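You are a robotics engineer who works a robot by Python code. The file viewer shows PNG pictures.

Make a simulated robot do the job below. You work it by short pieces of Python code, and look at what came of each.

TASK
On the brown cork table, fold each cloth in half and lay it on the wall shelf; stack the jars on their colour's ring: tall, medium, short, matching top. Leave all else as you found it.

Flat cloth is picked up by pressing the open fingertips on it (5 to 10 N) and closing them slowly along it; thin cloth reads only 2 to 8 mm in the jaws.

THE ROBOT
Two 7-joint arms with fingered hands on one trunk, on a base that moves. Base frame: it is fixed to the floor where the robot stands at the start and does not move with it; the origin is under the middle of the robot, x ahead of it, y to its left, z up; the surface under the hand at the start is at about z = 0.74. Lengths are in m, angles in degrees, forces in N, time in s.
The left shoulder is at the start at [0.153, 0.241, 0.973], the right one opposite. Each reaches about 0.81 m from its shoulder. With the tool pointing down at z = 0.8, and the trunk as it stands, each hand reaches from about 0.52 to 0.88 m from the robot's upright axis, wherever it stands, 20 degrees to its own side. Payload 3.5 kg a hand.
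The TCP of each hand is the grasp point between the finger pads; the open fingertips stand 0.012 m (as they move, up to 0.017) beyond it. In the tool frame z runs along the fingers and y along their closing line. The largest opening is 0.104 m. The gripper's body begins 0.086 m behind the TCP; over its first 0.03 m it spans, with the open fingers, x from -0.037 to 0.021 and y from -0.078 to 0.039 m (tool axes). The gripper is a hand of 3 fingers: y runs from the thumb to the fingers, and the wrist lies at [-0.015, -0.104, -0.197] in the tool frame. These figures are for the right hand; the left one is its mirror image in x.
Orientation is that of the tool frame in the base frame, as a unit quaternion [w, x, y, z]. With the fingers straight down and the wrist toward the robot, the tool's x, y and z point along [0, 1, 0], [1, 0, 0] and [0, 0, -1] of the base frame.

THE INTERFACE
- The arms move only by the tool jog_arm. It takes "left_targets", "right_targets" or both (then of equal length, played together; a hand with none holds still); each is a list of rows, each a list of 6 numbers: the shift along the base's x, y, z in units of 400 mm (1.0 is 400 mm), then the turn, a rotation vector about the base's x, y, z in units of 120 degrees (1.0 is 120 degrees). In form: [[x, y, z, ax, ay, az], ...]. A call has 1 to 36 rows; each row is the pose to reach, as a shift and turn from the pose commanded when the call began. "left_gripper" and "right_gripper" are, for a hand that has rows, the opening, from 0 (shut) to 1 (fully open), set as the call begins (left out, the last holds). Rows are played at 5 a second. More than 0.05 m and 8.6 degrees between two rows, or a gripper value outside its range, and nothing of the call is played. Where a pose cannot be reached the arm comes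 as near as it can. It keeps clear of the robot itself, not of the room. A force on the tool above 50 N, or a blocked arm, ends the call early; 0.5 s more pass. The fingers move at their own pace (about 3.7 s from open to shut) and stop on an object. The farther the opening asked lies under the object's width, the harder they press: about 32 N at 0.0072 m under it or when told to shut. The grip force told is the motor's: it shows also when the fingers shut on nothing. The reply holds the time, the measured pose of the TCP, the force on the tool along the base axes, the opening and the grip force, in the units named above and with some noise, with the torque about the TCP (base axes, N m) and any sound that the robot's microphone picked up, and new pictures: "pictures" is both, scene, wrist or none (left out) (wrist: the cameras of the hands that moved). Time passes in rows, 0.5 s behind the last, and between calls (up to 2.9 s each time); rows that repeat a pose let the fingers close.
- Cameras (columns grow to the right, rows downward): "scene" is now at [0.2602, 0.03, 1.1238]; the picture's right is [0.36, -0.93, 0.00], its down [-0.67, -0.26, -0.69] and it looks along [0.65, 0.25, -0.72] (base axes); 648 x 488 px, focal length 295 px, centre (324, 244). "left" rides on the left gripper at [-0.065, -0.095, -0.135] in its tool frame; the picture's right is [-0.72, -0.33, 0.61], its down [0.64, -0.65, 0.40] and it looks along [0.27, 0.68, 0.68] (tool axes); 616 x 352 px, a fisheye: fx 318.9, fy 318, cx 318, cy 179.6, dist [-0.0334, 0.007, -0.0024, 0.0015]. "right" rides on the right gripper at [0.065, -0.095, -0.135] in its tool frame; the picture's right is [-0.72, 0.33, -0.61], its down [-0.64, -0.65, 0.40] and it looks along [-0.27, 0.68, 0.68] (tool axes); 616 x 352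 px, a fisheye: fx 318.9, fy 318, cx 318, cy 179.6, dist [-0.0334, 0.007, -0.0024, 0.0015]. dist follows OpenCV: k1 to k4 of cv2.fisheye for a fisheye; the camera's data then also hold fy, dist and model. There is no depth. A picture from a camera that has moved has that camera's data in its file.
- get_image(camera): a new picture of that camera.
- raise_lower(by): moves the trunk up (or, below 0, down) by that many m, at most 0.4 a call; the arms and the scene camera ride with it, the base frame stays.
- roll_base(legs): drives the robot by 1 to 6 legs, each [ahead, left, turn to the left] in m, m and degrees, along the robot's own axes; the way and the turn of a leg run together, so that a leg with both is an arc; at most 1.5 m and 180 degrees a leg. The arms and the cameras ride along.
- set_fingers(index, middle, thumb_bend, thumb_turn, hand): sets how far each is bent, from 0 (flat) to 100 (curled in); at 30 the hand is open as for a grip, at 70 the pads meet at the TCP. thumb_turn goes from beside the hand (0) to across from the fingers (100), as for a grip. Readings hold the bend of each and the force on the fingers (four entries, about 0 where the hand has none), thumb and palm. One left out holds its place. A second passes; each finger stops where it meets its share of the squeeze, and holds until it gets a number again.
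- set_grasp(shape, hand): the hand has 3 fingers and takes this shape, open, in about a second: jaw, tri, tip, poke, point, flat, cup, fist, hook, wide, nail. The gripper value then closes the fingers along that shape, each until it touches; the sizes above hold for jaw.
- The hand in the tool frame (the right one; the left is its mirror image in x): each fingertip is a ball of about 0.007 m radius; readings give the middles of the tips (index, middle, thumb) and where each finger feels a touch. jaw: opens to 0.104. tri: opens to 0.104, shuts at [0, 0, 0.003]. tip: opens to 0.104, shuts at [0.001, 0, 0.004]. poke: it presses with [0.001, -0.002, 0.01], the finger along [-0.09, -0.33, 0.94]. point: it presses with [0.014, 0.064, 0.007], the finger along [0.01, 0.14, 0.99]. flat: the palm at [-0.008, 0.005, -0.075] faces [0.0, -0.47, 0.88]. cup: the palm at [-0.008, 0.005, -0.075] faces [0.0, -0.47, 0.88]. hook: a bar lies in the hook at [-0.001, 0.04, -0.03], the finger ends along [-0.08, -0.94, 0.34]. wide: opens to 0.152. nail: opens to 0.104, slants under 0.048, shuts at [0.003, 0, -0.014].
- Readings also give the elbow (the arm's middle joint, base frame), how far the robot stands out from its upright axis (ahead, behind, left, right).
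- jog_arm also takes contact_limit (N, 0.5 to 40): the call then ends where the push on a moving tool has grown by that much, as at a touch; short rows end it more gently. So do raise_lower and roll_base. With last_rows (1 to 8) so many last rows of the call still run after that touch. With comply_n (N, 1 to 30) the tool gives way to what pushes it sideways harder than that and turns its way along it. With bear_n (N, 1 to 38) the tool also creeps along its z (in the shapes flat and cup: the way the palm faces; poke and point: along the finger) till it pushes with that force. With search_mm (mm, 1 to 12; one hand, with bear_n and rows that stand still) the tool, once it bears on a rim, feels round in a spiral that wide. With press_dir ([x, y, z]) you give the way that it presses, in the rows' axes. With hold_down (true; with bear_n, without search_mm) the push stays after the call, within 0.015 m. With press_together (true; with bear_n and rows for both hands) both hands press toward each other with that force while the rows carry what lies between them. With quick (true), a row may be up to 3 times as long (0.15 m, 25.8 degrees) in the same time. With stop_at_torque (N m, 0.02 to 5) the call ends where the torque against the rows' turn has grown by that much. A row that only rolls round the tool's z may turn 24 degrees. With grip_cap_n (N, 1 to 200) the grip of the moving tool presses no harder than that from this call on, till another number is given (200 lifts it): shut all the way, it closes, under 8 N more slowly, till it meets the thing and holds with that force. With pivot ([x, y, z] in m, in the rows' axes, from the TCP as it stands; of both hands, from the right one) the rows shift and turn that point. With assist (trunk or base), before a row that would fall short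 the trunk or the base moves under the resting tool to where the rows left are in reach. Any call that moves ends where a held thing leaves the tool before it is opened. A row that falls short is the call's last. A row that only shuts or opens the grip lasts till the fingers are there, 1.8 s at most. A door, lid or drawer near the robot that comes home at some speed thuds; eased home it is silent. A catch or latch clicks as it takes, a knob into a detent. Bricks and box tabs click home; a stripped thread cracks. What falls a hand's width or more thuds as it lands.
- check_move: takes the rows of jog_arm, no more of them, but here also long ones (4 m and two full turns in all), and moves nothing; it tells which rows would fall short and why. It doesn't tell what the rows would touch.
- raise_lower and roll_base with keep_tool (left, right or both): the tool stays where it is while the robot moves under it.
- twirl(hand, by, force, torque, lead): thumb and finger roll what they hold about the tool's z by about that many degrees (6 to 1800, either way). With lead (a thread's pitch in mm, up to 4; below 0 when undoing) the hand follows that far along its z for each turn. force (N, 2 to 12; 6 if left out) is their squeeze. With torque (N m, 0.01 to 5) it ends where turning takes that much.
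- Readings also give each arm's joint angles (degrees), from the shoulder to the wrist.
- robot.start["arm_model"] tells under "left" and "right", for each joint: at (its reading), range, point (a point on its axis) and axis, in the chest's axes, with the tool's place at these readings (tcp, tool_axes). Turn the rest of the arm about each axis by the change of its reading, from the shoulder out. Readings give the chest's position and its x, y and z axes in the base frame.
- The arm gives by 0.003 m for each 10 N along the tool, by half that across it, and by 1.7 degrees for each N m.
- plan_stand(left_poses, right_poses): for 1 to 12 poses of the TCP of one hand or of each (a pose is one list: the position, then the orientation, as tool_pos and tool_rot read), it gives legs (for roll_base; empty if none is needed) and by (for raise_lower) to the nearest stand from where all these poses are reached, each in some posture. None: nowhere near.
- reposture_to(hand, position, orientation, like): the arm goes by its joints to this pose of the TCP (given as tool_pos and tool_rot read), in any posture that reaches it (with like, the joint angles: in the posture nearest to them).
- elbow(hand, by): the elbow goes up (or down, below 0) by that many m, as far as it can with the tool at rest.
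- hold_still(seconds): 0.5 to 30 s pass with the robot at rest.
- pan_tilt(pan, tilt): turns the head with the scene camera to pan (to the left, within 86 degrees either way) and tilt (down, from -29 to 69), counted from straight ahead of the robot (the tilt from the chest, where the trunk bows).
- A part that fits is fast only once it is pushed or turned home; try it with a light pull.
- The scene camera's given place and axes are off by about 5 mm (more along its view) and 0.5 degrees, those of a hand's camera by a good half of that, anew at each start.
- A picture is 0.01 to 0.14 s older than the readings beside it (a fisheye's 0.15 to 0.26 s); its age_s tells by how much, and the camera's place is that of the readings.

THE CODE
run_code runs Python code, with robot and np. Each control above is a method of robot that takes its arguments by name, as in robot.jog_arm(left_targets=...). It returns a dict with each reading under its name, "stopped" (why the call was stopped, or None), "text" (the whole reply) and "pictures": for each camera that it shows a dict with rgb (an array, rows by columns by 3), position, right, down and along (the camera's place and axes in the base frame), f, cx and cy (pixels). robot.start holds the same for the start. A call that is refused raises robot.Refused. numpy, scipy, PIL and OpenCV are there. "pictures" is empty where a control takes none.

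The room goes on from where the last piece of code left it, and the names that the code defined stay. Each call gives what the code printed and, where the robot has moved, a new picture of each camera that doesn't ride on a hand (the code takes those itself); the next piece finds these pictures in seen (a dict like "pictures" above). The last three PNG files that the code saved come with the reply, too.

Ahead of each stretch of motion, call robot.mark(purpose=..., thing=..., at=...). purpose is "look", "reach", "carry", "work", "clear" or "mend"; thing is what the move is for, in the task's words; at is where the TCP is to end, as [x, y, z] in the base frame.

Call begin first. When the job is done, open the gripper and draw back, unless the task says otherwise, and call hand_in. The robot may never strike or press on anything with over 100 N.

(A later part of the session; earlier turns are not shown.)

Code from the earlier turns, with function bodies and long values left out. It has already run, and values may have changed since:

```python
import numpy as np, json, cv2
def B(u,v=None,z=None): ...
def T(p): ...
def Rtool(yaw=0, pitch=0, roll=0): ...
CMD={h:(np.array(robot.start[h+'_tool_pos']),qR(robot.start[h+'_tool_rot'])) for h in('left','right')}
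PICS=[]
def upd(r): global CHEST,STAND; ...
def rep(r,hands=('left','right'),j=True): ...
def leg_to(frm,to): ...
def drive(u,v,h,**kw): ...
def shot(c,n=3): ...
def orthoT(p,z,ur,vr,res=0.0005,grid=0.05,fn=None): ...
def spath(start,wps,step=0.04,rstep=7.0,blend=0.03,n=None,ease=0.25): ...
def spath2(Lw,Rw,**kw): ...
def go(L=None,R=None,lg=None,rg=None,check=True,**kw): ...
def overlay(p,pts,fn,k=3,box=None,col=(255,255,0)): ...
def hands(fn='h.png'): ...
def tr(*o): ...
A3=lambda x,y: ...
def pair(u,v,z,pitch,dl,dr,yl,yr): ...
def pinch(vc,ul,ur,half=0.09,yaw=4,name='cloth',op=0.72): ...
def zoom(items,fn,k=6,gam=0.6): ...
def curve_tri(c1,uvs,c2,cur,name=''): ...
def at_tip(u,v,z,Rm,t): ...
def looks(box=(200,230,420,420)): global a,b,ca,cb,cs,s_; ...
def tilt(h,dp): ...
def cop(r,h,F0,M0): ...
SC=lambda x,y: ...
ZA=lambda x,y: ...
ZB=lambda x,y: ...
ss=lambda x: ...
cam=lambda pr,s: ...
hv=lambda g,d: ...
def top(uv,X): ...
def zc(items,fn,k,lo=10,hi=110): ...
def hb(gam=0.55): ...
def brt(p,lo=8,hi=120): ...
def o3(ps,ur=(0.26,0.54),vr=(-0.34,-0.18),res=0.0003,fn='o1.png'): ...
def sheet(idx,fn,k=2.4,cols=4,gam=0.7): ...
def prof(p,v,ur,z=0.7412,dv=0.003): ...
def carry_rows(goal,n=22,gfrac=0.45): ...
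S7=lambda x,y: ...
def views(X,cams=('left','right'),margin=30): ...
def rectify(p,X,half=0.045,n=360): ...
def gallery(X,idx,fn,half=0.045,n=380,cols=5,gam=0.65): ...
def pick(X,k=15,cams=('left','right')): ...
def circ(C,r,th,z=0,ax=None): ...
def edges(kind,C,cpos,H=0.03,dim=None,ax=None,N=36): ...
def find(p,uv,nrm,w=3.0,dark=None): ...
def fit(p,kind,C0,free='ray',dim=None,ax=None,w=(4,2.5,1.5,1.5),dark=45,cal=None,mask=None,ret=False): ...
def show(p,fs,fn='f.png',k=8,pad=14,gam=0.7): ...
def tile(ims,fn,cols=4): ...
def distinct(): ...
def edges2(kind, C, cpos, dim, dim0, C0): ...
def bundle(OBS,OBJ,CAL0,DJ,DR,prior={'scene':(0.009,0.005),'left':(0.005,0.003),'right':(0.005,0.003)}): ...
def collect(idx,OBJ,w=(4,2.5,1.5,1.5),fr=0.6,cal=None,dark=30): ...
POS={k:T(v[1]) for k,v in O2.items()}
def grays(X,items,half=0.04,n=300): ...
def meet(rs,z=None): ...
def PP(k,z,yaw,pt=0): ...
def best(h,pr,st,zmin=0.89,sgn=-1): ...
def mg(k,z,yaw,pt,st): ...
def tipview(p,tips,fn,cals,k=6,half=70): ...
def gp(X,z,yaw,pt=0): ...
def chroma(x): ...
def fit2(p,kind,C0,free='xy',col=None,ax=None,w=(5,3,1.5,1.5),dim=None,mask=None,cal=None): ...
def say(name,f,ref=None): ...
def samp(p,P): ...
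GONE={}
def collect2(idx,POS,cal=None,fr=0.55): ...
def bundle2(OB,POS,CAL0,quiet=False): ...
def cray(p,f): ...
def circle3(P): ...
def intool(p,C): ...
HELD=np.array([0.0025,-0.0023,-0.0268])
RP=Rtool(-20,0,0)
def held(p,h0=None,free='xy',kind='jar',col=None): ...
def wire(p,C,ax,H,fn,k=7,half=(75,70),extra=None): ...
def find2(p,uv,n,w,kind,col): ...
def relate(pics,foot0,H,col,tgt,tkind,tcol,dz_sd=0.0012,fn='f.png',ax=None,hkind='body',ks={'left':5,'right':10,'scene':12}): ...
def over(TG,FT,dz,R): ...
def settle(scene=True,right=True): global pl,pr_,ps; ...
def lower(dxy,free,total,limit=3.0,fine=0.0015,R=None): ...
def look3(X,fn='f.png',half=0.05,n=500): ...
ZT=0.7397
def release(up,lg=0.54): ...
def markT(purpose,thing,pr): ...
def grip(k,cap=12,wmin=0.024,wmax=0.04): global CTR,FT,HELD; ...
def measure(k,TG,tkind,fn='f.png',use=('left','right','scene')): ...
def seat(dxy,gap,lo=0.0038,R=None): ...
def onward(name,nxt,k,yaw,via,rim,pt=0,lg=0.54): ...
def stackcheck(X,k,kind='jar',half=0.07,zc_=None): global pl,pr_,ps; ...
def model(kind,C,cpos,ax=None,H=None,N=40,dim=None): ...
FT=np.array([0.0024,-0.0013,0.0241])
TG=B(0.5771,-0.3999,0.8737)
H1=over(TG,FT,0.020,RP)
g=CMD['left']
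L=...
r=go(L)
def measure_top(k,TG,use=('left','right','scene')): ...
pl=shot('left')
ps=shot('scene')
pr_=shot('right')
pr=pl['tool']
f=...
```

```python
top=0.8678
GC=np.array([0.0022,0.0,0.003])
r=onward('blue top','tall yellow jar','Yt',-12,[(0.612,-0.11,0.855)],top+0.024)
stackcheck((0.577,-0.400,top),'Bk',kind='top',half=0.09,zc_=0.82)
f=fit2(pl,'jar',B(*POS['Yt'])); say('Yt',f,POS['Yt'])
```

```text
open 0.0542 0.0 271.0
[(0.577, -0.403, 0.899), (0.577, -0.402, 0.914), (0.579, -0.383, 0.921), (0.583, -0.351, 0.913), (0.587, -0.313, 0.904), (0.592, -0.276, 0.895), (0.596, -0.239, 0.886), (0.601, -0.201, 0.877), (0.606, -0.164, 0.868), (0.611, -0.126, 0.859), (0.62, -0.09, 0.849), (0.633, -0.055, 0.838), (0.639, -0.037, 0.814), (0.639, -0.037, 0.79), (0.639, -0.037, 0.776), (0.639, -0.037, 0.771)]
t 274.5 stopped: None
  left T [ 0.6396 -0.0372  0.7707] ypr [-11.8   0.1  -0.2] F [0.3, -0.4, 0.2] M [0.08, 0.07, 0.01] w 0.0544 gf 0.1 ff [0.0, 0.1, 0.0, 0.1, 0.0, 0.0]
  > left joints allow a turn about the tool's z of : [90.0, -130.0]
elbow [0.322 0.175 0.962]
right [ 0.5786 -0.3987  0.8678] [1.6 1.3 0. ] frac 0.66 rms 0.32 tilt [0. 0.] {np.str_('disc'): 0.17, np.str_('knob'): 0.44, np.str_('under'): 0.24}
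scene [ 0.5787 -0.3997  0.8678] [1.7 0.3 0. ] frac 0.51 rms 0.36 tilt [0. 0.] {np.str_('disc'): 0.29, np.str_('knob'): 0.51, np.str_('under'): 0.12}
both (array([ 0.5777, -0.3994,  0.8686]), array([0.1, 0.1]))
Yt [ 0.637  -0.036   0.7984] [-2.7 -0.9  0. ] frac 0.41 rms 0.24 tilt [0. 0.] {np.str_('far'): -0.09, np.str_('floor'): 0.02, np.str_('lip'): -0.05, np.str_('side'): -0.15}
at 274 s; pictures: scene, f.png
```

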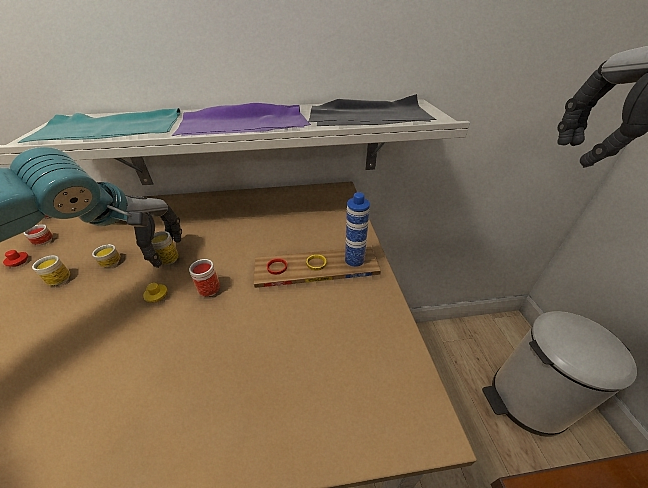

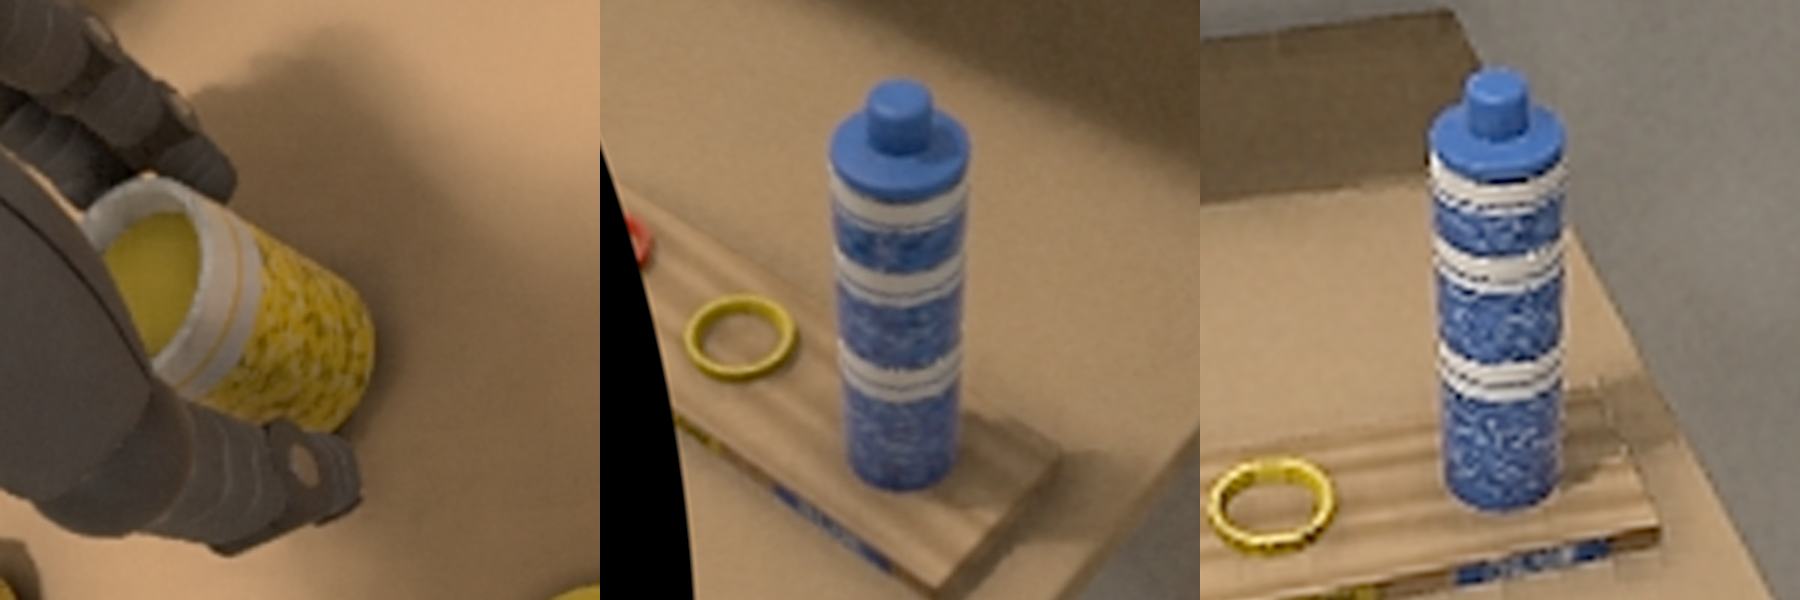

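```python
RP=Rtool(-17,0,0)
r=grip('Yt')
TG=B(0.5768,-0.3254,0.7578); H1=over(TG,FT,0.020,RP); markT('carry','tall yellow jar',hv(H1,-0.026))
g=CMD['left']; L=spath(g,[hv(g,0.05),(B(0.615,-0.16,0.842),RP),hv(H1,0.02),H1],step=0.04,blend=[0.03,0.04,0.02]); print([tuple(np.round(T(x[0]),3).tolist()) for x in L])
r=go(L); rep(r,('left',),j=False)
d,o=measure('Yt',TG,'ring')
```

```text
grip t 276.2 w 0.0306 gf 11.9 [6.9, 5.0, 0.0, 0.0, 11.7, 0.0] F [0.1, -0.3, 0.2] centre [ 1.4 -0.7] 24.0 TCP [ 0.6395 -0.0373  0.7706]
[(0.639, -0.037, 0.777), (0.639, -0.037, 0.797), (0.636, -0.055, 0.822), (0.628, -0.093, 0.83), (0.621, -0.131, 0.837), (0.613, -0.169, 0.84), (0.604, -0.208, 0.838), (0.595, -0.247, 0.835), (0.587, -0.285, 0.832), (0.579, -0.317, 0.829), (0.577, -0.328, 0.815), (0.577, -0.328, 0.809)]
t 278.9 stopped: None
  left T [ 0.5768 -0.3286  0.8087] ypr [-16.9  -0.1   0.2] F [-0.1, -0.1, -0.1] M [0.02, 0.01, 0.0] w 0.0299 gf 11.6 ff [6.6, 4.8, 0.0, 0.0, 11.4, 0.1]
  > left_touch : [[-0.0057, 0.0168, 0.0041], [0.0094, 0.0178, 0.0038], [0.0005, -0.0183, 0.0033]]
  > left joints allow a turn about the tool's z of : [100.0, -90.0]
held [  1.5   0.4 -27.6] frac 0.32 rms 0.24
tips centre [ 1.4 -0.7] FT [ 2.2 -0.9 30.9] F [0.02, -0.07, 0.03]
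left  foot-target [ 0.5 -1.7 20.2] target [ 0.5761 -0.3258  0.7578] frac 0.46 0.41 rms 0.28 0.34 az 17 el 56
right foot-target [ 0.5  0.6 20.2] target [ 0.576  -0.3281  0.7578] frac 0.55 0.34 rms 0.15 0.32 az 49 el 45
scene foot-target [-0.7  1.7 20.2] target [ 0.5734 -0.3269  0.7578] frac 0.32 0.40 rms 0.22 0.34 az -5 el 43
all   [ 0.5 -0.8 20.1] sd [0.6 0.3 0.8]
foot in tool [ 0.7 -0.6 30.9]
by map [-0.1 -0.6 20.2]
at 279 s; pictures: scene, f.png
```

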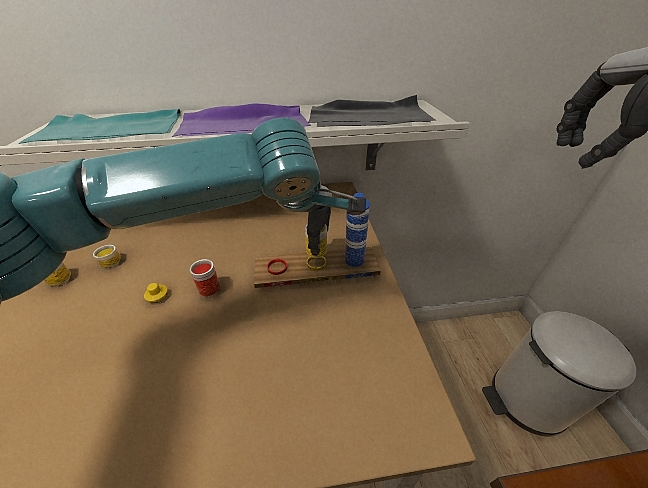

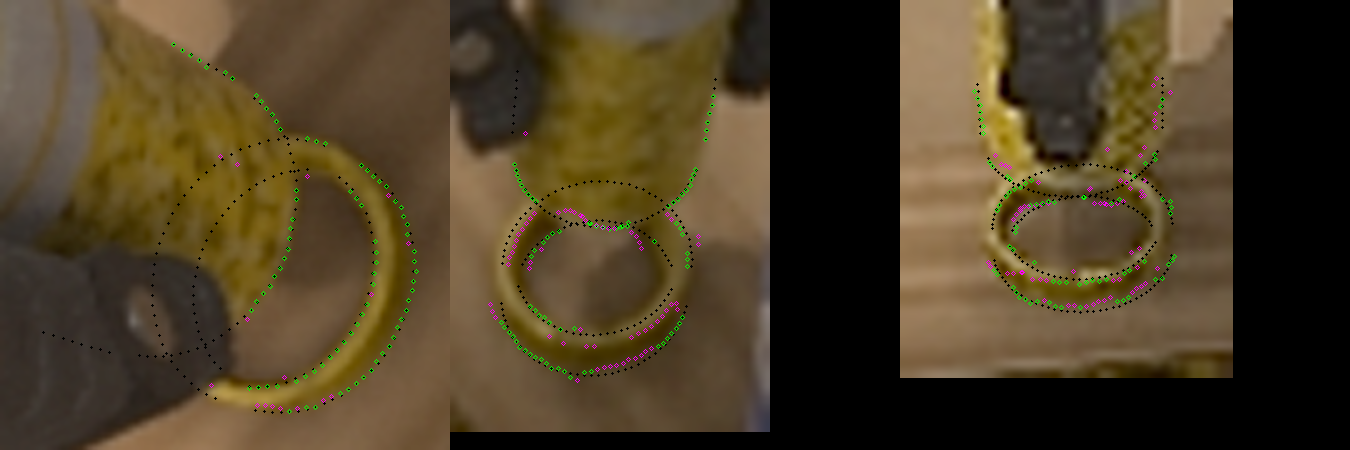

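```python
r=seat((-0.0003,0.0015),0.0202,lo=0.0045)
rim=CMD['left'][0][2]-HELD[2]; print('rim',rim,POS['Ym'])
r=onward('tall yellow jar','medium yellow jar','Ym',-12,[(0.595,0.07,0.84)],rim)
stackcheck((0.5768,-0.3254,rim),'Yt',half=0.08)
f=fit2(pl,'jar',B(*POS['Ym'])); say('Ym',f,POS['Ym'])
```

```text
went down 26.6 mm
t 282.6 stopped: stopped in row 12 (left hand): the force on the tool changed by as much as was asked; the commanded pose now lies on the row's line, as far along as the tool got
  left T [ 0.5767 -0.3269  0.7823] ypr [-17.   -0.    0.2] F [0.5, -0.6, 1.0] M [0.09, 0.01, 0.01] w 0.0303 gf 12.2 ff [7.9, 4.7, 0.0, 0.1, 12.2, 0.0]
  > left_touch : [[-0.0048, 0.017, 0.0039], [0.0108, 0.0173, 0.0041], [-0.0006, -0.0186, 0.0032]]
  > left joints allow a turn about the tool's z of : [100.0, -90.0]
  > stopped in row 12 (left hand) : the force on the tool changed by as much as was asked; the commanded pose now lies on the row's line, as far along as the tool got
depth in the rim 6.4 mm
rim 0.8099098070865962 [0.6116 0.1546 0.7845]
open 0.0544 0.1 284.0
[(0.577, -0.327, 0.786), (0.577, -0.327, 0.798), (0.577, -0.327, 0.818), (0.577, -0.32, 0.842), (0.579, -0.285, 0.843), (0.58, -0.245, 0.843), (0.582, -0.206, 0.843), (0.584, -0.167, 0.842), (0.586, -0.128, 0.842), (0.588, -0.089, 0.842), (0.589, -0.05, 0.841), (0.591, -0.011, 0.841), (0.593, 0.028, 0.84), (0.596, 0.067, 0.838), (0.602, 0.105, 0.831), (0.608, 0.139, 0.822), (0.611, 0.152, 0.801), (0.611, 0.152, 0.781), (0.611, 0.152, 0.77), (0.611, 0.152, 0.766)]
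t 288.4 stopped: None
  left T [0.6108 0.1528 0.7651] ypr [-12.    0.2  -0.4] F [0.1, -0.4, -0.1] M [0.08, 0.02, 0.03] w 0.0546 gf 0.2 ff [0.0, 0.1, 0.1, 0.0, 0.1, 0.1]
  > left joints allow a turn about the tool's z of : [60.0, -140.0]
elbow [0.236 0.237 0.967]
right [ 0.5765 -0.3251  0.8099] [-0.3  0.3  0. ] frac 0.76 rms 0.20 tilt [0. 0.] {np.str_('far'): 0.03, np.str_('floor'): -0.08, np.str_('lip'): -0.12, np.str_('side'): -0.12}
scene [ 0.5766 -0.3249  0.8099] [-0.2  0.5  0. ] frac 0.68 rms 0.18 tilt [0. 0.] {np.str_('far'): 0.0, np.str_('floor'): -0.23, np.str_('lip'): -0.1, np.str_('side'): -0.05}
both (array([ 0.5767, -0.3249,  0.8098]), array([0.1, 0.1]))
Ym [0.6094 0.1536 0.7845] [-2.2 -0.9  0. ] frac 0.48 rms 0.28 tilt [0. 0.] {np.str_('far'): -0.14, np.str_('floor'): 0.09, np.str_('lip'): -0.03, np.str_('side'): -0.33}
at 288 s; pictures: scene, f.png
```

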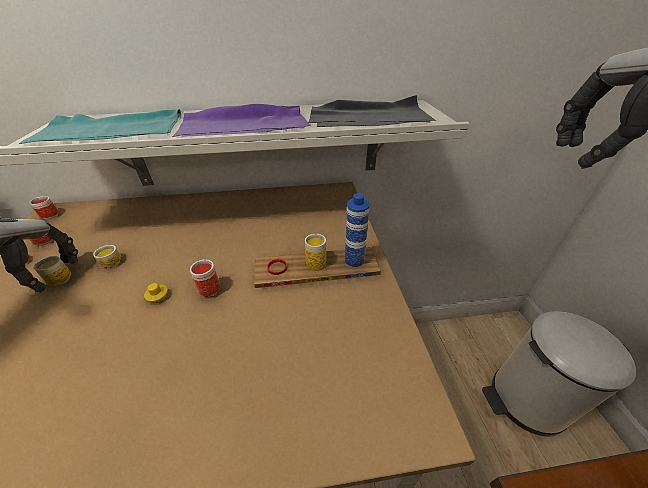

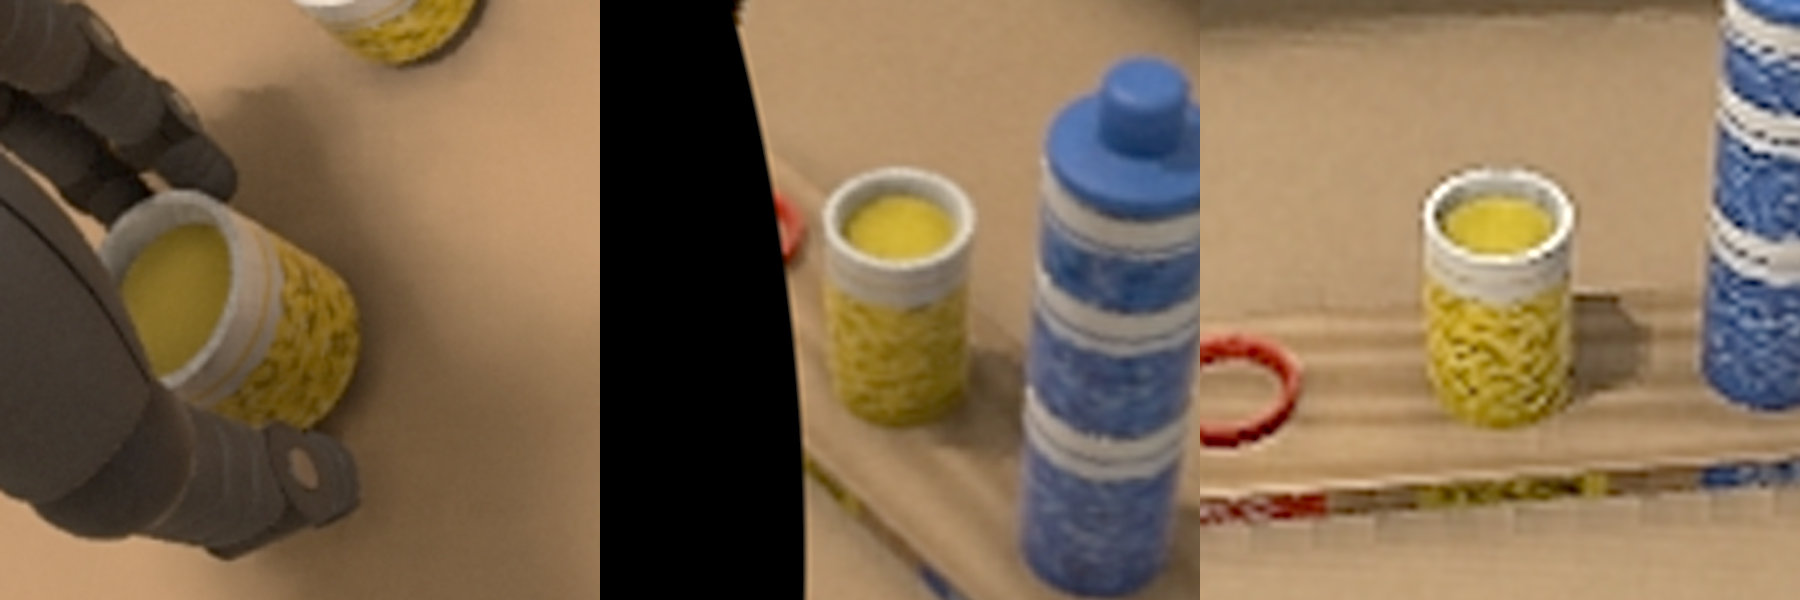

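```python
def grip2(k):
    global FT,HELD
    r=grip(k); p=shot('left'); f=held(p)
    if f and f['frac']>0.2:
        h=intool(p,f['C']); dd=np.r_[(h-HELD)[:2],0]
        if np.linalg.norm(dd)<0.003: FT=FT+0.7*dd; HELD=HELD+0.7*dd
    return r
def carry(name,TG,via,lift,step=0.043):
    H1=over(TG,FT,0.020,RP); markT('carry',name,hv(H1,-0.026)); g=CMD['left']
    W=[hv(g,lift)]+[(B(v[0],v[1],v[2] if v[2] else H1[0][2]+0.012),RP) for v in via]+[hv(H1,0.012),H1]
    L=spath(g,W,step=step,blend=[0.03]+[0.04]*len(via)+[0.012]); print([tuple(np.round(T(x[0]),3).tolist()) for x in L])
    r=go(L); rep(r,('left',),j=False); return r
r=grip2('Ym')
TG=B(0.5767,-0.325,0.8098)
r=carry('medium yellow jar',TG,[(0.592,-0.05,0.85),(0.58,-0.26,None)],0.055)
d,o=measure('Ym',TG,'jar')
```

```text
grip t 290.4 w 0.0308 gf 12.3 [6.3, 5.3, 0.0, 0.0, 11.9, 0.0] F [-0.1, -0.4, 0.0] centre [ 3.5 -1.4] 24.4 TCP [0.6107 0.1528 0.7652]
held [  1.8  -0.9 -19. ] frac 0.40 rms 0.30
[(0.611, 0.153, 0.77), (0.611, 0.153, 0.785), (0.61, 0.149, 0.809), (0.608, 0.12, 0.825), (0.604, 0.078, 0.831), (0.6, 0.037, 0.837), (0.596, -0.005, 0.843), (0.593, -0.047, 0.849), (0.59, -0.089, 0.853), (0.587, -0.131, 0.857), (0.585, -0.173, 0.86), (0.583, -0.215, 0.864), (0.58, -0.257, 0.866), (0.579, -0.292, 0.867), (0.578, -0.316, 0.867), (0.577, -0.327, 0.86), (0.577, -0.327, 0.855)]
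t 294.2 stopped: None
  left T [ 0.5778 -0.3273  0.8563] ypr [-16.9  -0.1   0.1] F [0.0, -0.1, 0.0] M [0.04, 0.03, -0.01] w 0.0308 gf 12.2 ff [6.1, 5.2, 0.0, 0.1, 11.7, 0.1]
  > left_touch : [[-0.0044, 0.017, 0.0037], [0.0101, 0.0166, 0.0041], [-0.001, -0.0194, 0.0027]]
  > left joints allow a turn about the tool's z of : [100.0, -80.0]
held [  1.9  -0.8 -19. ] frac 0.36 rms 0.30
tips centre [ 3.5 -0.9] FT [ 2.1 -1.3 25.5] F [-0.08, -0.25, 0.09]
left  foot-target [ 0.8 -1.8 20.8] target [ 0.5763 -0.3247  0.8098] frac 0.30 0.37 rms 0.27 0.26 az 17 el 55
right foot-target [ 0.9 -1.5 20.8] target [ 0.5759 -0.3253  0.8098] frac 0.66 0.51 rms 0.24 0.20 az 49 el 40
scene foot-target [ 0.1 -1.1 20.8] target [ 0.5761 -0.3245  0.8098] frac 0.59 0.43 rms 0.19 0.22 az -5 el 38
all   [ 0.9 -1.6 20.6] sd [0.5 0.3 0.7]
foot in tool [ 0.6 -0.8 25.5]
by map [ 0.5  0.2 20.8]
at 295 s; pictures: scene, f.png
```

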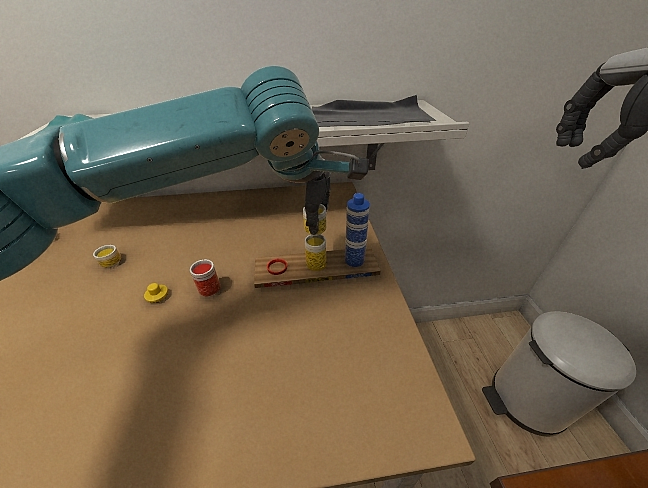

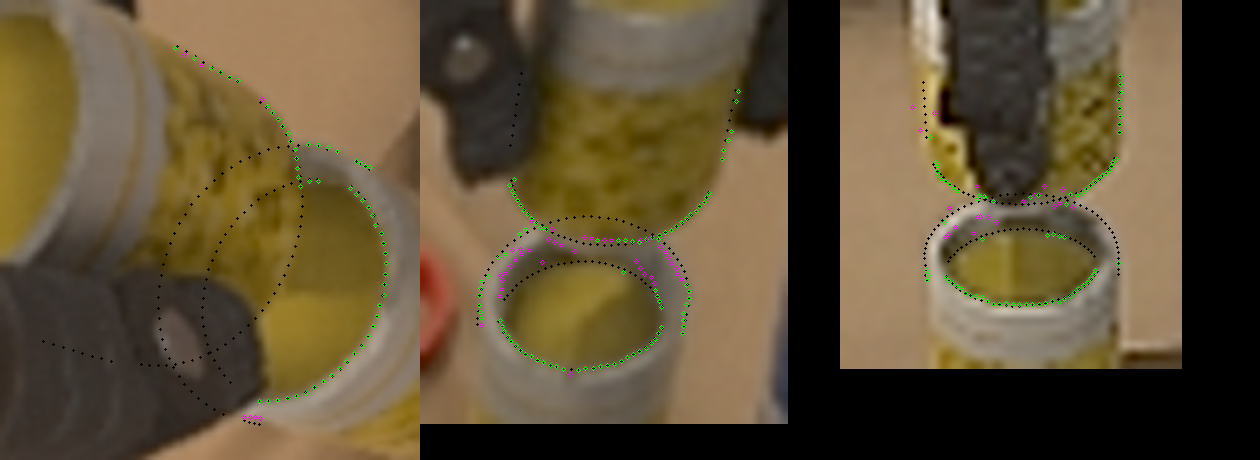

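```python
r=seat((-0.0009,0.0012),0.0208)
rim=CMD['left'][0][2]-HELD[2]; print('rim',rim,POS['Ys'])
r=onward('medium yellow jar','short yellow jar','Ys',-12,[(0.62,-0.02,0.835)],rim)
stackcheck((0.5768,-0.325,rim),'Ym',half=0.08)
f=fit2(pl,'jar',B(*POS['Ys'])); say('Ys',f,POS['Ys'])
```

```text
went down 26.3 mm
t 297.8 stopped: stopped in row 12 (left hand): the force on the tool changed by as much as was asked; the commanded pose now lies on the row's line, as far along as the tool got
  left T [ 0.577  -0.3265  0.8298] ypr [-16.9  -0.1   0.1] F [0.1, 0.0, 1.0] M [0.0, -0.01, 0.0] w 0.0309 gf 11.7 ff [6.4, 5.3, 0.1, 0.0, 12.0, 0.0]
  > left_touch : [[-0.005, 0.0164, 0.0027], [0.0103, 0.0161, 0.0038], [-0.0001, -0.0206, 0.0037]]
  > left joints allow a turn about the tool's z of : [100.0, -90.0]
  > stopped in row 12 (left hand) : the force on the tool changed by as much as was asked; the commanded pose now lies on the row's line, as far along as the tool got
depth in the rim 5.5 mm
rim 0.8488208901832465 [0.6495 0.0792 0.7706]
open 0.0558 0.0 299.3
[(0.577, -0.326, 0.834), (0.577, -0.326, 0.848), (0.577, -0.326, 0.872), (0.581, -0.298, 0.878), (0.586, -0.26, 0.872), (0.592, -0.221, 0.866), (0.597, -0.182, 0.86), (0.603, -0.144, 0.854), (0.608, -0.105, 0.848), (0.614, -0.066, 0.842), (0.62, -0.027, 0.835), (0.629, 0.01, 0.826), (0.64, 0.046, 0.814), (0.648, 0.074, 0.801), (0.649, 0.077, 0.778), (0.649, 0.077, 0.764), (0.649, 0.077, 0.76)]
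t 303.0 stopped: None
  left T [0.6484 0.0776 0.7596] ypr [-12.4   0.1   0.1] F [0.1, -0.3, 0.3] M [0.06, 0.03, 0.01] w 0.0559 gf 0.0 ff [0.0, 0.0, 0.0, 0.0, 0.0, 0.1]
  > left joints allow a turn about the tool's z of : [60.0, -120.0]
elbow [0.285 0.206 0.96 ]
right [ 0.5762 -0.3249  0.8488] [-0.6  0.1  0. ] frac 0.79 rms 0.19 tilt [0. 0.] {np.str_('far'): 0.04, np.str_('floor'): 0.0, np.str_('lip'): -0.14, np.str_('side'): -0.14}
scene [ 0.5764 -0.3248  0.8488] [-0.4  0.2  0. ] frac 0.73 rms 0.18 tilt [0. 0.] {np.str_('far'): 0.04, np.str_('floor'): -0.06, np.str_('lip'): -0.07, np.str_('side'): -0.06}
both (array([ 0.5763, -0.3248,  0.8488]), array([0.1, 0.1]))
Ys [0.6451 0.078  0.7706] [-4.4 -1.1  0. ] frac 0.49 rms 0.28 tilt [0. 0.] {np.str_('far'): 0.04, np.str_('floor'): 0.17, np.str_('lip'): 0.06, np.str_('side'): -0.16}
at 303 s; pictures: scene, f.png
```

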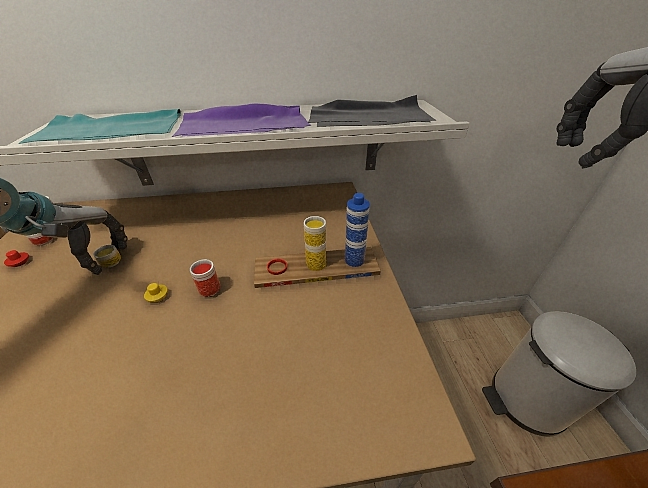

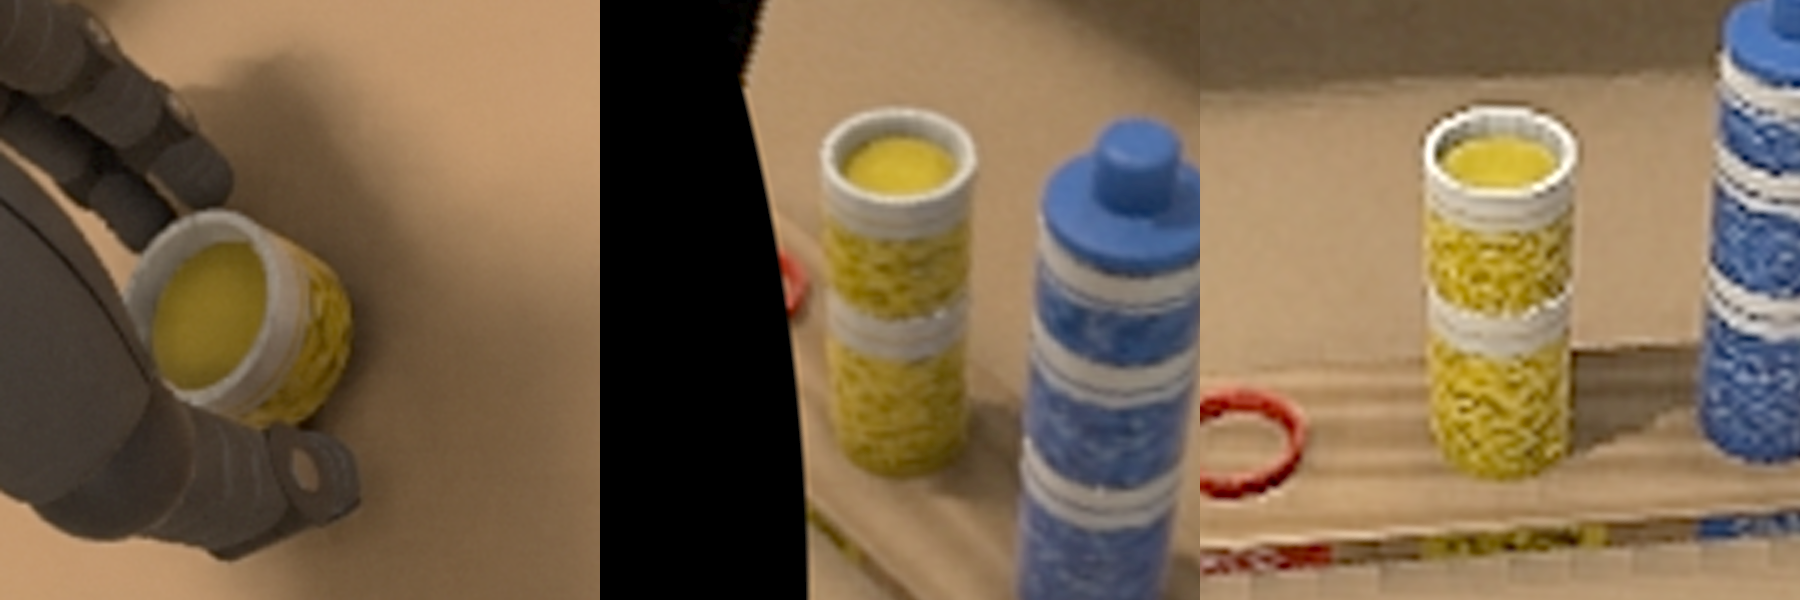

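```python
r=grip2('Ys'); FT[0]-=0.0005
TG=B(0.5764,-0.3248,0.8487)
r=carry('short yellow jar',TG,[(0.605,-0.09,0.86),(0.58,-0.26,None)],0.045)
d,o=measure('Ys',TG,'jar')
```

```text
grip t 305.0 w 0.0304 gf 10.7 [6.6, 3.2, 0.1, 0.1, 9.1, 0.1] F [0.4, -0.4, 0.9] centre [ 5.1 -0. ] 23.9 TCP [0.6485 0.0773 0.76  ]
held [  3.3  -0.1 -10.2] frac 0.43 rms 0.32
[(0.648, 0.077, 0.766), (0.648, 0.077, 0.782), (0.645, 0.065, 0.806), (0.636, 0.031, 0.82), (0.626, -0.008, 0.833), (0.616, -0.047, 0.846), (0.607, -0.086, 0.858), (0.6, -0.126, 0.869), (0.594, -0.166, 0.878), (0.588, -0.207, 0.888), (0.582, -0.247, 0.897), (0.578, -0.286, 0.901), (0.577, -0.314, 0.901), (0.576, -0.327, 0.895), (0.576, -0.327, 0.889)]
t 308.5 stopped: None
  left T [ 0.576  -0.3268  0.8888] ypr [-16.8   0.1  -0.1] F [0.0, -0.8, 0.2] M [0.13, 0.02, 0.07] w 0.0315 gf 11.9 ff [7.4, 3.7, 0.0, 0.1, 10.5, 0.0]
  > left_touch : [[-0.0038, 0.0156, 0.004], [0.0093, 0.0174, 0.0029], [0.0021, -0.0191, 0.003]]
  > left joints allow a turn about the tool's z of : [90.0, -80.0]
held [  3.6  -0.6 -10.2] frac 0.35 rms 0.29
tips centre [ 4.  -0.2] FT [ 2.5 -0.2 20.3] F [0.06, -0.68, 0.31]
left  foot-target [ 0.3  1.  19.4] target [ 0.576  -0.325   0.8487] frac 0.25 0.34 rms 0.31 0.30 az 17 el 54
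right foot-target [ 0.7  1.1 19.4] target [ 0.5758 -0.3253  0.8487] frac 0.54 0.56 rms 0.30 0.28 az 49 el 36
scene foot-target [ 0.1  0.9 19.4] target [ 0.5755 -0.3245  0.8487] frac 0.38 0.46 rms 0.29 0.25 az -5 el 35
all   [ 0.3  1.  19.4] sd [0.5 0.3 0.6]
foot in tool [ 3.  -0.6 20.3]
by map [ 0.1  0.1 19.4]
at 309 s; pictures: scene, f.png
```

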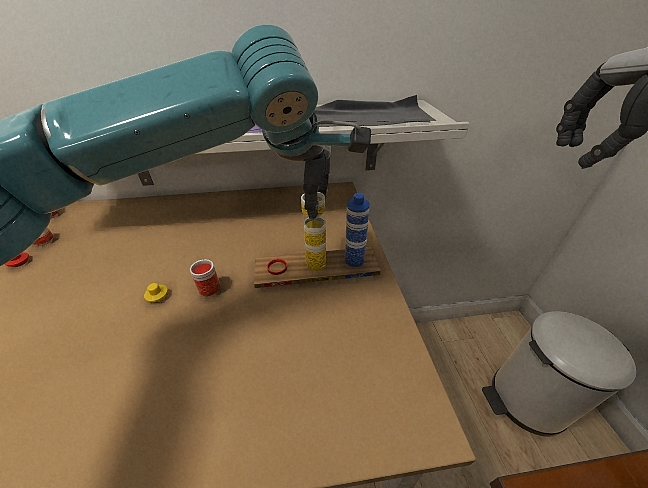

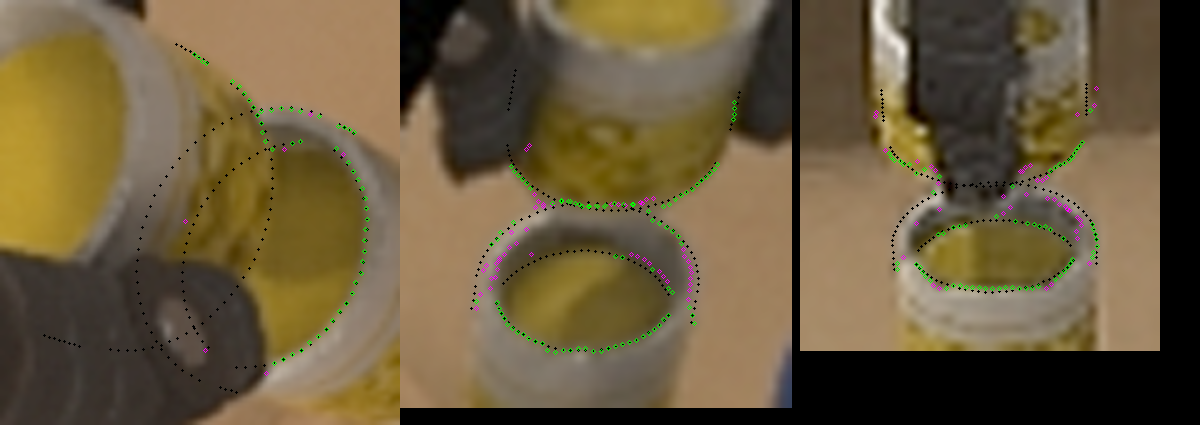

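```python
r=seat((-0.0003,-0.0012),0.0194)
rim=CMD['left'][0][2]-HELD[2]; print('rim',rim,POS['Yk'])
GC=np.array([0.0028,0.0002,0.003])
r=onward('short yellow jar','yellow top','Yk',-20,[(0.553,-0.10,0.85)],rim,lg=0.5)
stackcheck((0.5764,-0.3248,rim),'Ys',half=0.08)
f=fit2(pl,'top',B(*POS['Yk'][:2],ZT-0.002),col='Y'); say('Yk',f,POS['Yk'])
```

```text
went down 24.8 mm
t 312.1 stopped: stopped in row 12 (left hand): the force on the tool changed by as much as was asked; the commanded pose now lies on the row's line, as far along as the tool got
  left T [ 0.5758 -0.328   0.8636] ypr [-16.8  -0.    0.3] F [0.1, -0.1, 1.2] M [0.02, 0.01, 0.02] w 0.0304 gf 11.7 ff [6.5, 4.1, 0.1, 0.0, 10.5, 0.0]
  > left_touch : [[-0.0037, 0.016, 0.0044], [0.0103, 0.0181, 0.0034], [0.0033, -0.0182, 0.0027]]
  > left joints allow a turn about the tool's z of : [100.0, -80.0]
  > stopped in row 12 (left hand) : the force on the tool changed by as much as was asked; the commanded pose now lies on the row's line, as far along as the tool got
depth in the rim 5.4 mm
rim 0.8738006689535549 [ 0.5475 -0.0386  0.7655]
open 0.0512 0.1 313.4
[(0.576, -0.328, 0.87), (0.576, -0.328, 0.888), (0.574, -0.311, 0.903), (0.57, -0.273, 0.894), (0.567, -0.235, 0.884), (0.563, -0.197, 0.875), (0.559, -0.159, 0.865), (0.555, -0.122, 0.855), (0.551, -0.087, 0.837), (0.548, -0.057, 0.813), (0.546, -0.041, 0.788), (0.546, -0.041, 0.77), (0.546, -0.041, 0.764)]
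t 316.4 stopped: None
  left T [ 0.5461 -0.0416  0.7635] ypr [-20.1  -0.2  -0.1] F [0.0, -0.5, 0.4] M [0.1, 0.02, 0.03] w 0.0513 gf 0.1 ff [0.1, 0.0, 0.0, 0.1, 0.0, 0.0]
  > left joints allow a turn about the tool's z of : [190.0, -140.0]
elbow [0.268 0.218 0.963]
right [ 0.5766 -0.324   0.8738] [0.2 0.8 0. ] frac 0.79 rms 0.19 tilt [0. 0.] {np.str_('far'): 0.04, np.str_('floor'): 0.06, np.str_('lip'): -0.09, np.str_('side'): -0.2}
scene [ 0.5767 -0.3239  0.8738] [0.3 0.9 0. ] frac 0.69 rms 0.17 tilt [0. 0.] {np.str_('far'): 0.02, np.str_('floor'): 0.06, np.str_('lip'): 0.05, np.str_('side'): -0.15}
both (array([ 0.5766, -0.3239,  0.8738]), array([0., 0.]))
Yk [ 0.5447 -0.0392  0.7377] [ -2.8  -0.6 -27.8] frac 0.58 rms 0.31 tilt [0. 0.] {np.str_('disc'): 0.14, np.str_('knob'): 0.06, np.str_('under'): 0.17}
at 316 s; pictures: scene, f.png
```

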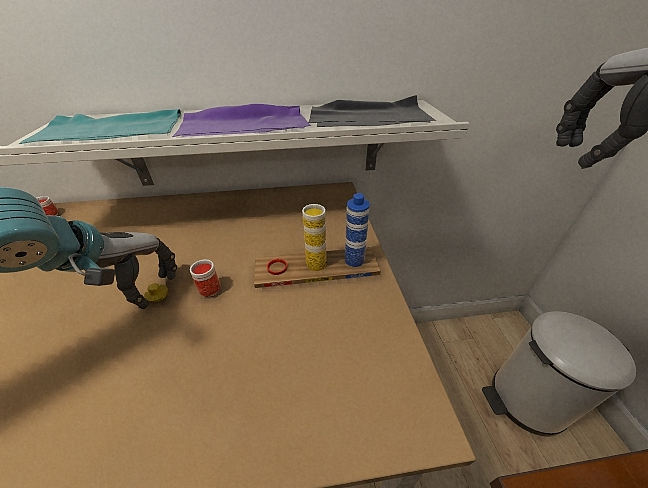

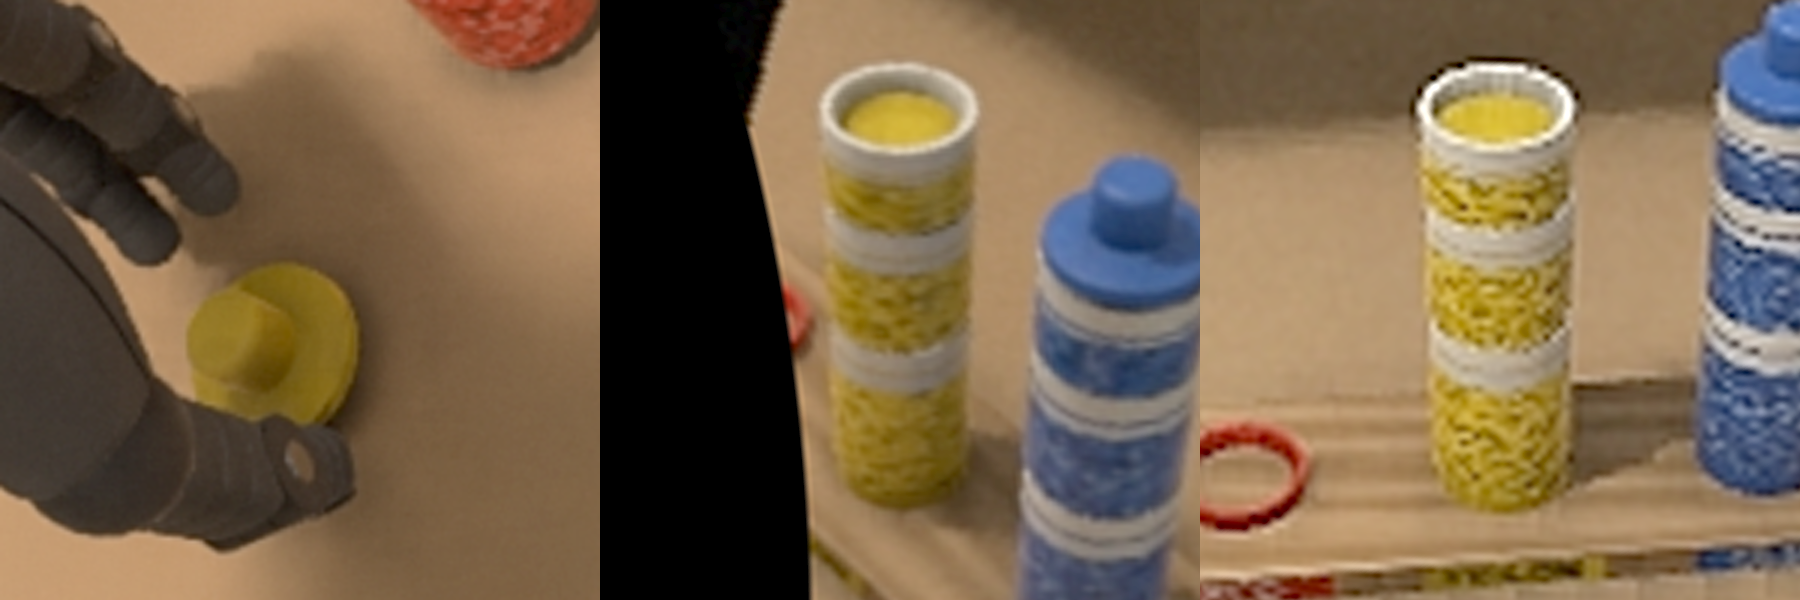

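```python
def grip_top(k):
    global FT
    g=CMD['left']; GONE[k]=len(PICS); r=go([g]*3,lg=0.0,grip_cap_n=8)
    for _ in range(3):
        if r['left_finger_force']>4.5: break
        r=upd(robot.hold_still(seconds=0.5))
    ff=r['left_finger forces']; print('grip',r['t'],r['left_gripper_width'],r['left_finger_force'],ff,np.round(1000*circle3(r['left_fingertips'])[0],1),r['left_ft_force'])
    assert 0.006<r['left_gripper_width']<0.016 and min(ff[0],ff[1])>0.8 and ff[4]>2
    p=shot('left'); FT=np.array([0.003,-0.0005,CMD['left'][0][2]-ZT]); f=fit2(p,'top',CMD['left'][0]+CMD['left'][1]@FT,col=k[0]); say(k,f); h=intool(p,f['C']); print(np.round(1000*h,1))
    assert np.linalg.norm(h-FT)<0.005
    FT=0.5*(FT+h); return r
r=grip_top('Yk')
TG=B(0.5766,-0.324,0.8737)
r=carry('yellow top',TG,[(0.555,-0.12,0.875),(0.572,-0.26,None)],0.065,step=0.04)
d,o=measure_top('Yk',TG)
```

```text
grip 318.8 0.0085 5.7 [3.4, 4.2, 0.0, 0.0, 6.5, 0.0] [ 2.7 -0.5] [0.0, -0.3, 0.5]
Yk [ 0.5454 -0.039   0.7397]  frac 0.36 rms 0.23 tilt [0. 0.] {np.str_('disc'): 0.42, np.str_('under'): 0.05}
[ 1.9 -1.5 24. ]
[(0.546, -0.041, 0.77), (0.546, -0.041, 0.788), (0.547, -0.044, 0.817), (0.549, -0.069, 0.845), (0.553, -0.102, 0.864), (0.557, -0.137, 0.881), (0.561, -0.173, 0.896), (0.566, -0.208, 0.91), (0.57, -0.245, 0.923), (0.574, -0.282, 0.929), (0.576, -0.312, 0.93), (0.577, -0.327, 0.924), (0.577, -0.327, 0.918)]
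t 321.9 stopped: None
  left T [ 0.5773 -0.3266  0.9178] ypr [-17.4   0.2   0.1] F [0.0, -0.2, 0.2] M [0.05, 0.03, 0.01] w 0.0083 gf 5.8 ff [3.3, 4.1, 0.0, 0.0, 6.4, 0.1]
  > left_touch : [[-0.003, 0.0063, 0.0043], [0.0075, 0.007, 0.004], [0.0016, -0.0105, 0.0041]]
  > left joints allow a turn about the tool's z of : [90.0, -80.0]
tips [ 2.7 -0.5] [3.3, 4.0, 0.0, 0.0, 6.4, 0.0]
left  foot-target [ 1.   0.4 19.8] target [ 0.5764 -0.3243  0.8737] frac 0.30 0.40 rms 0.31 0.26 az 17 el 54
right foot-target [-1.4 -2.3 19.8] target [ 0.5765 -0.3243  0.8737] frac 0.24 0.58 rms 0.36 0.26 az 49 el 33
scene foot-target [-2.5  0.5 19.8] target [ 0.5763 -0.324   0.8737] frac 0.34 0.73 rms 0.28 0.24 az -5 el 32
all   [ 1.7  0.6 17.9] sd [0.5 0.3 0.6]
foot in tool [ 2.5 -0.8 24. ] by map [ 0.6  0.1 19.8]
at 322 s; pictures: scene, f.png, g.png
```

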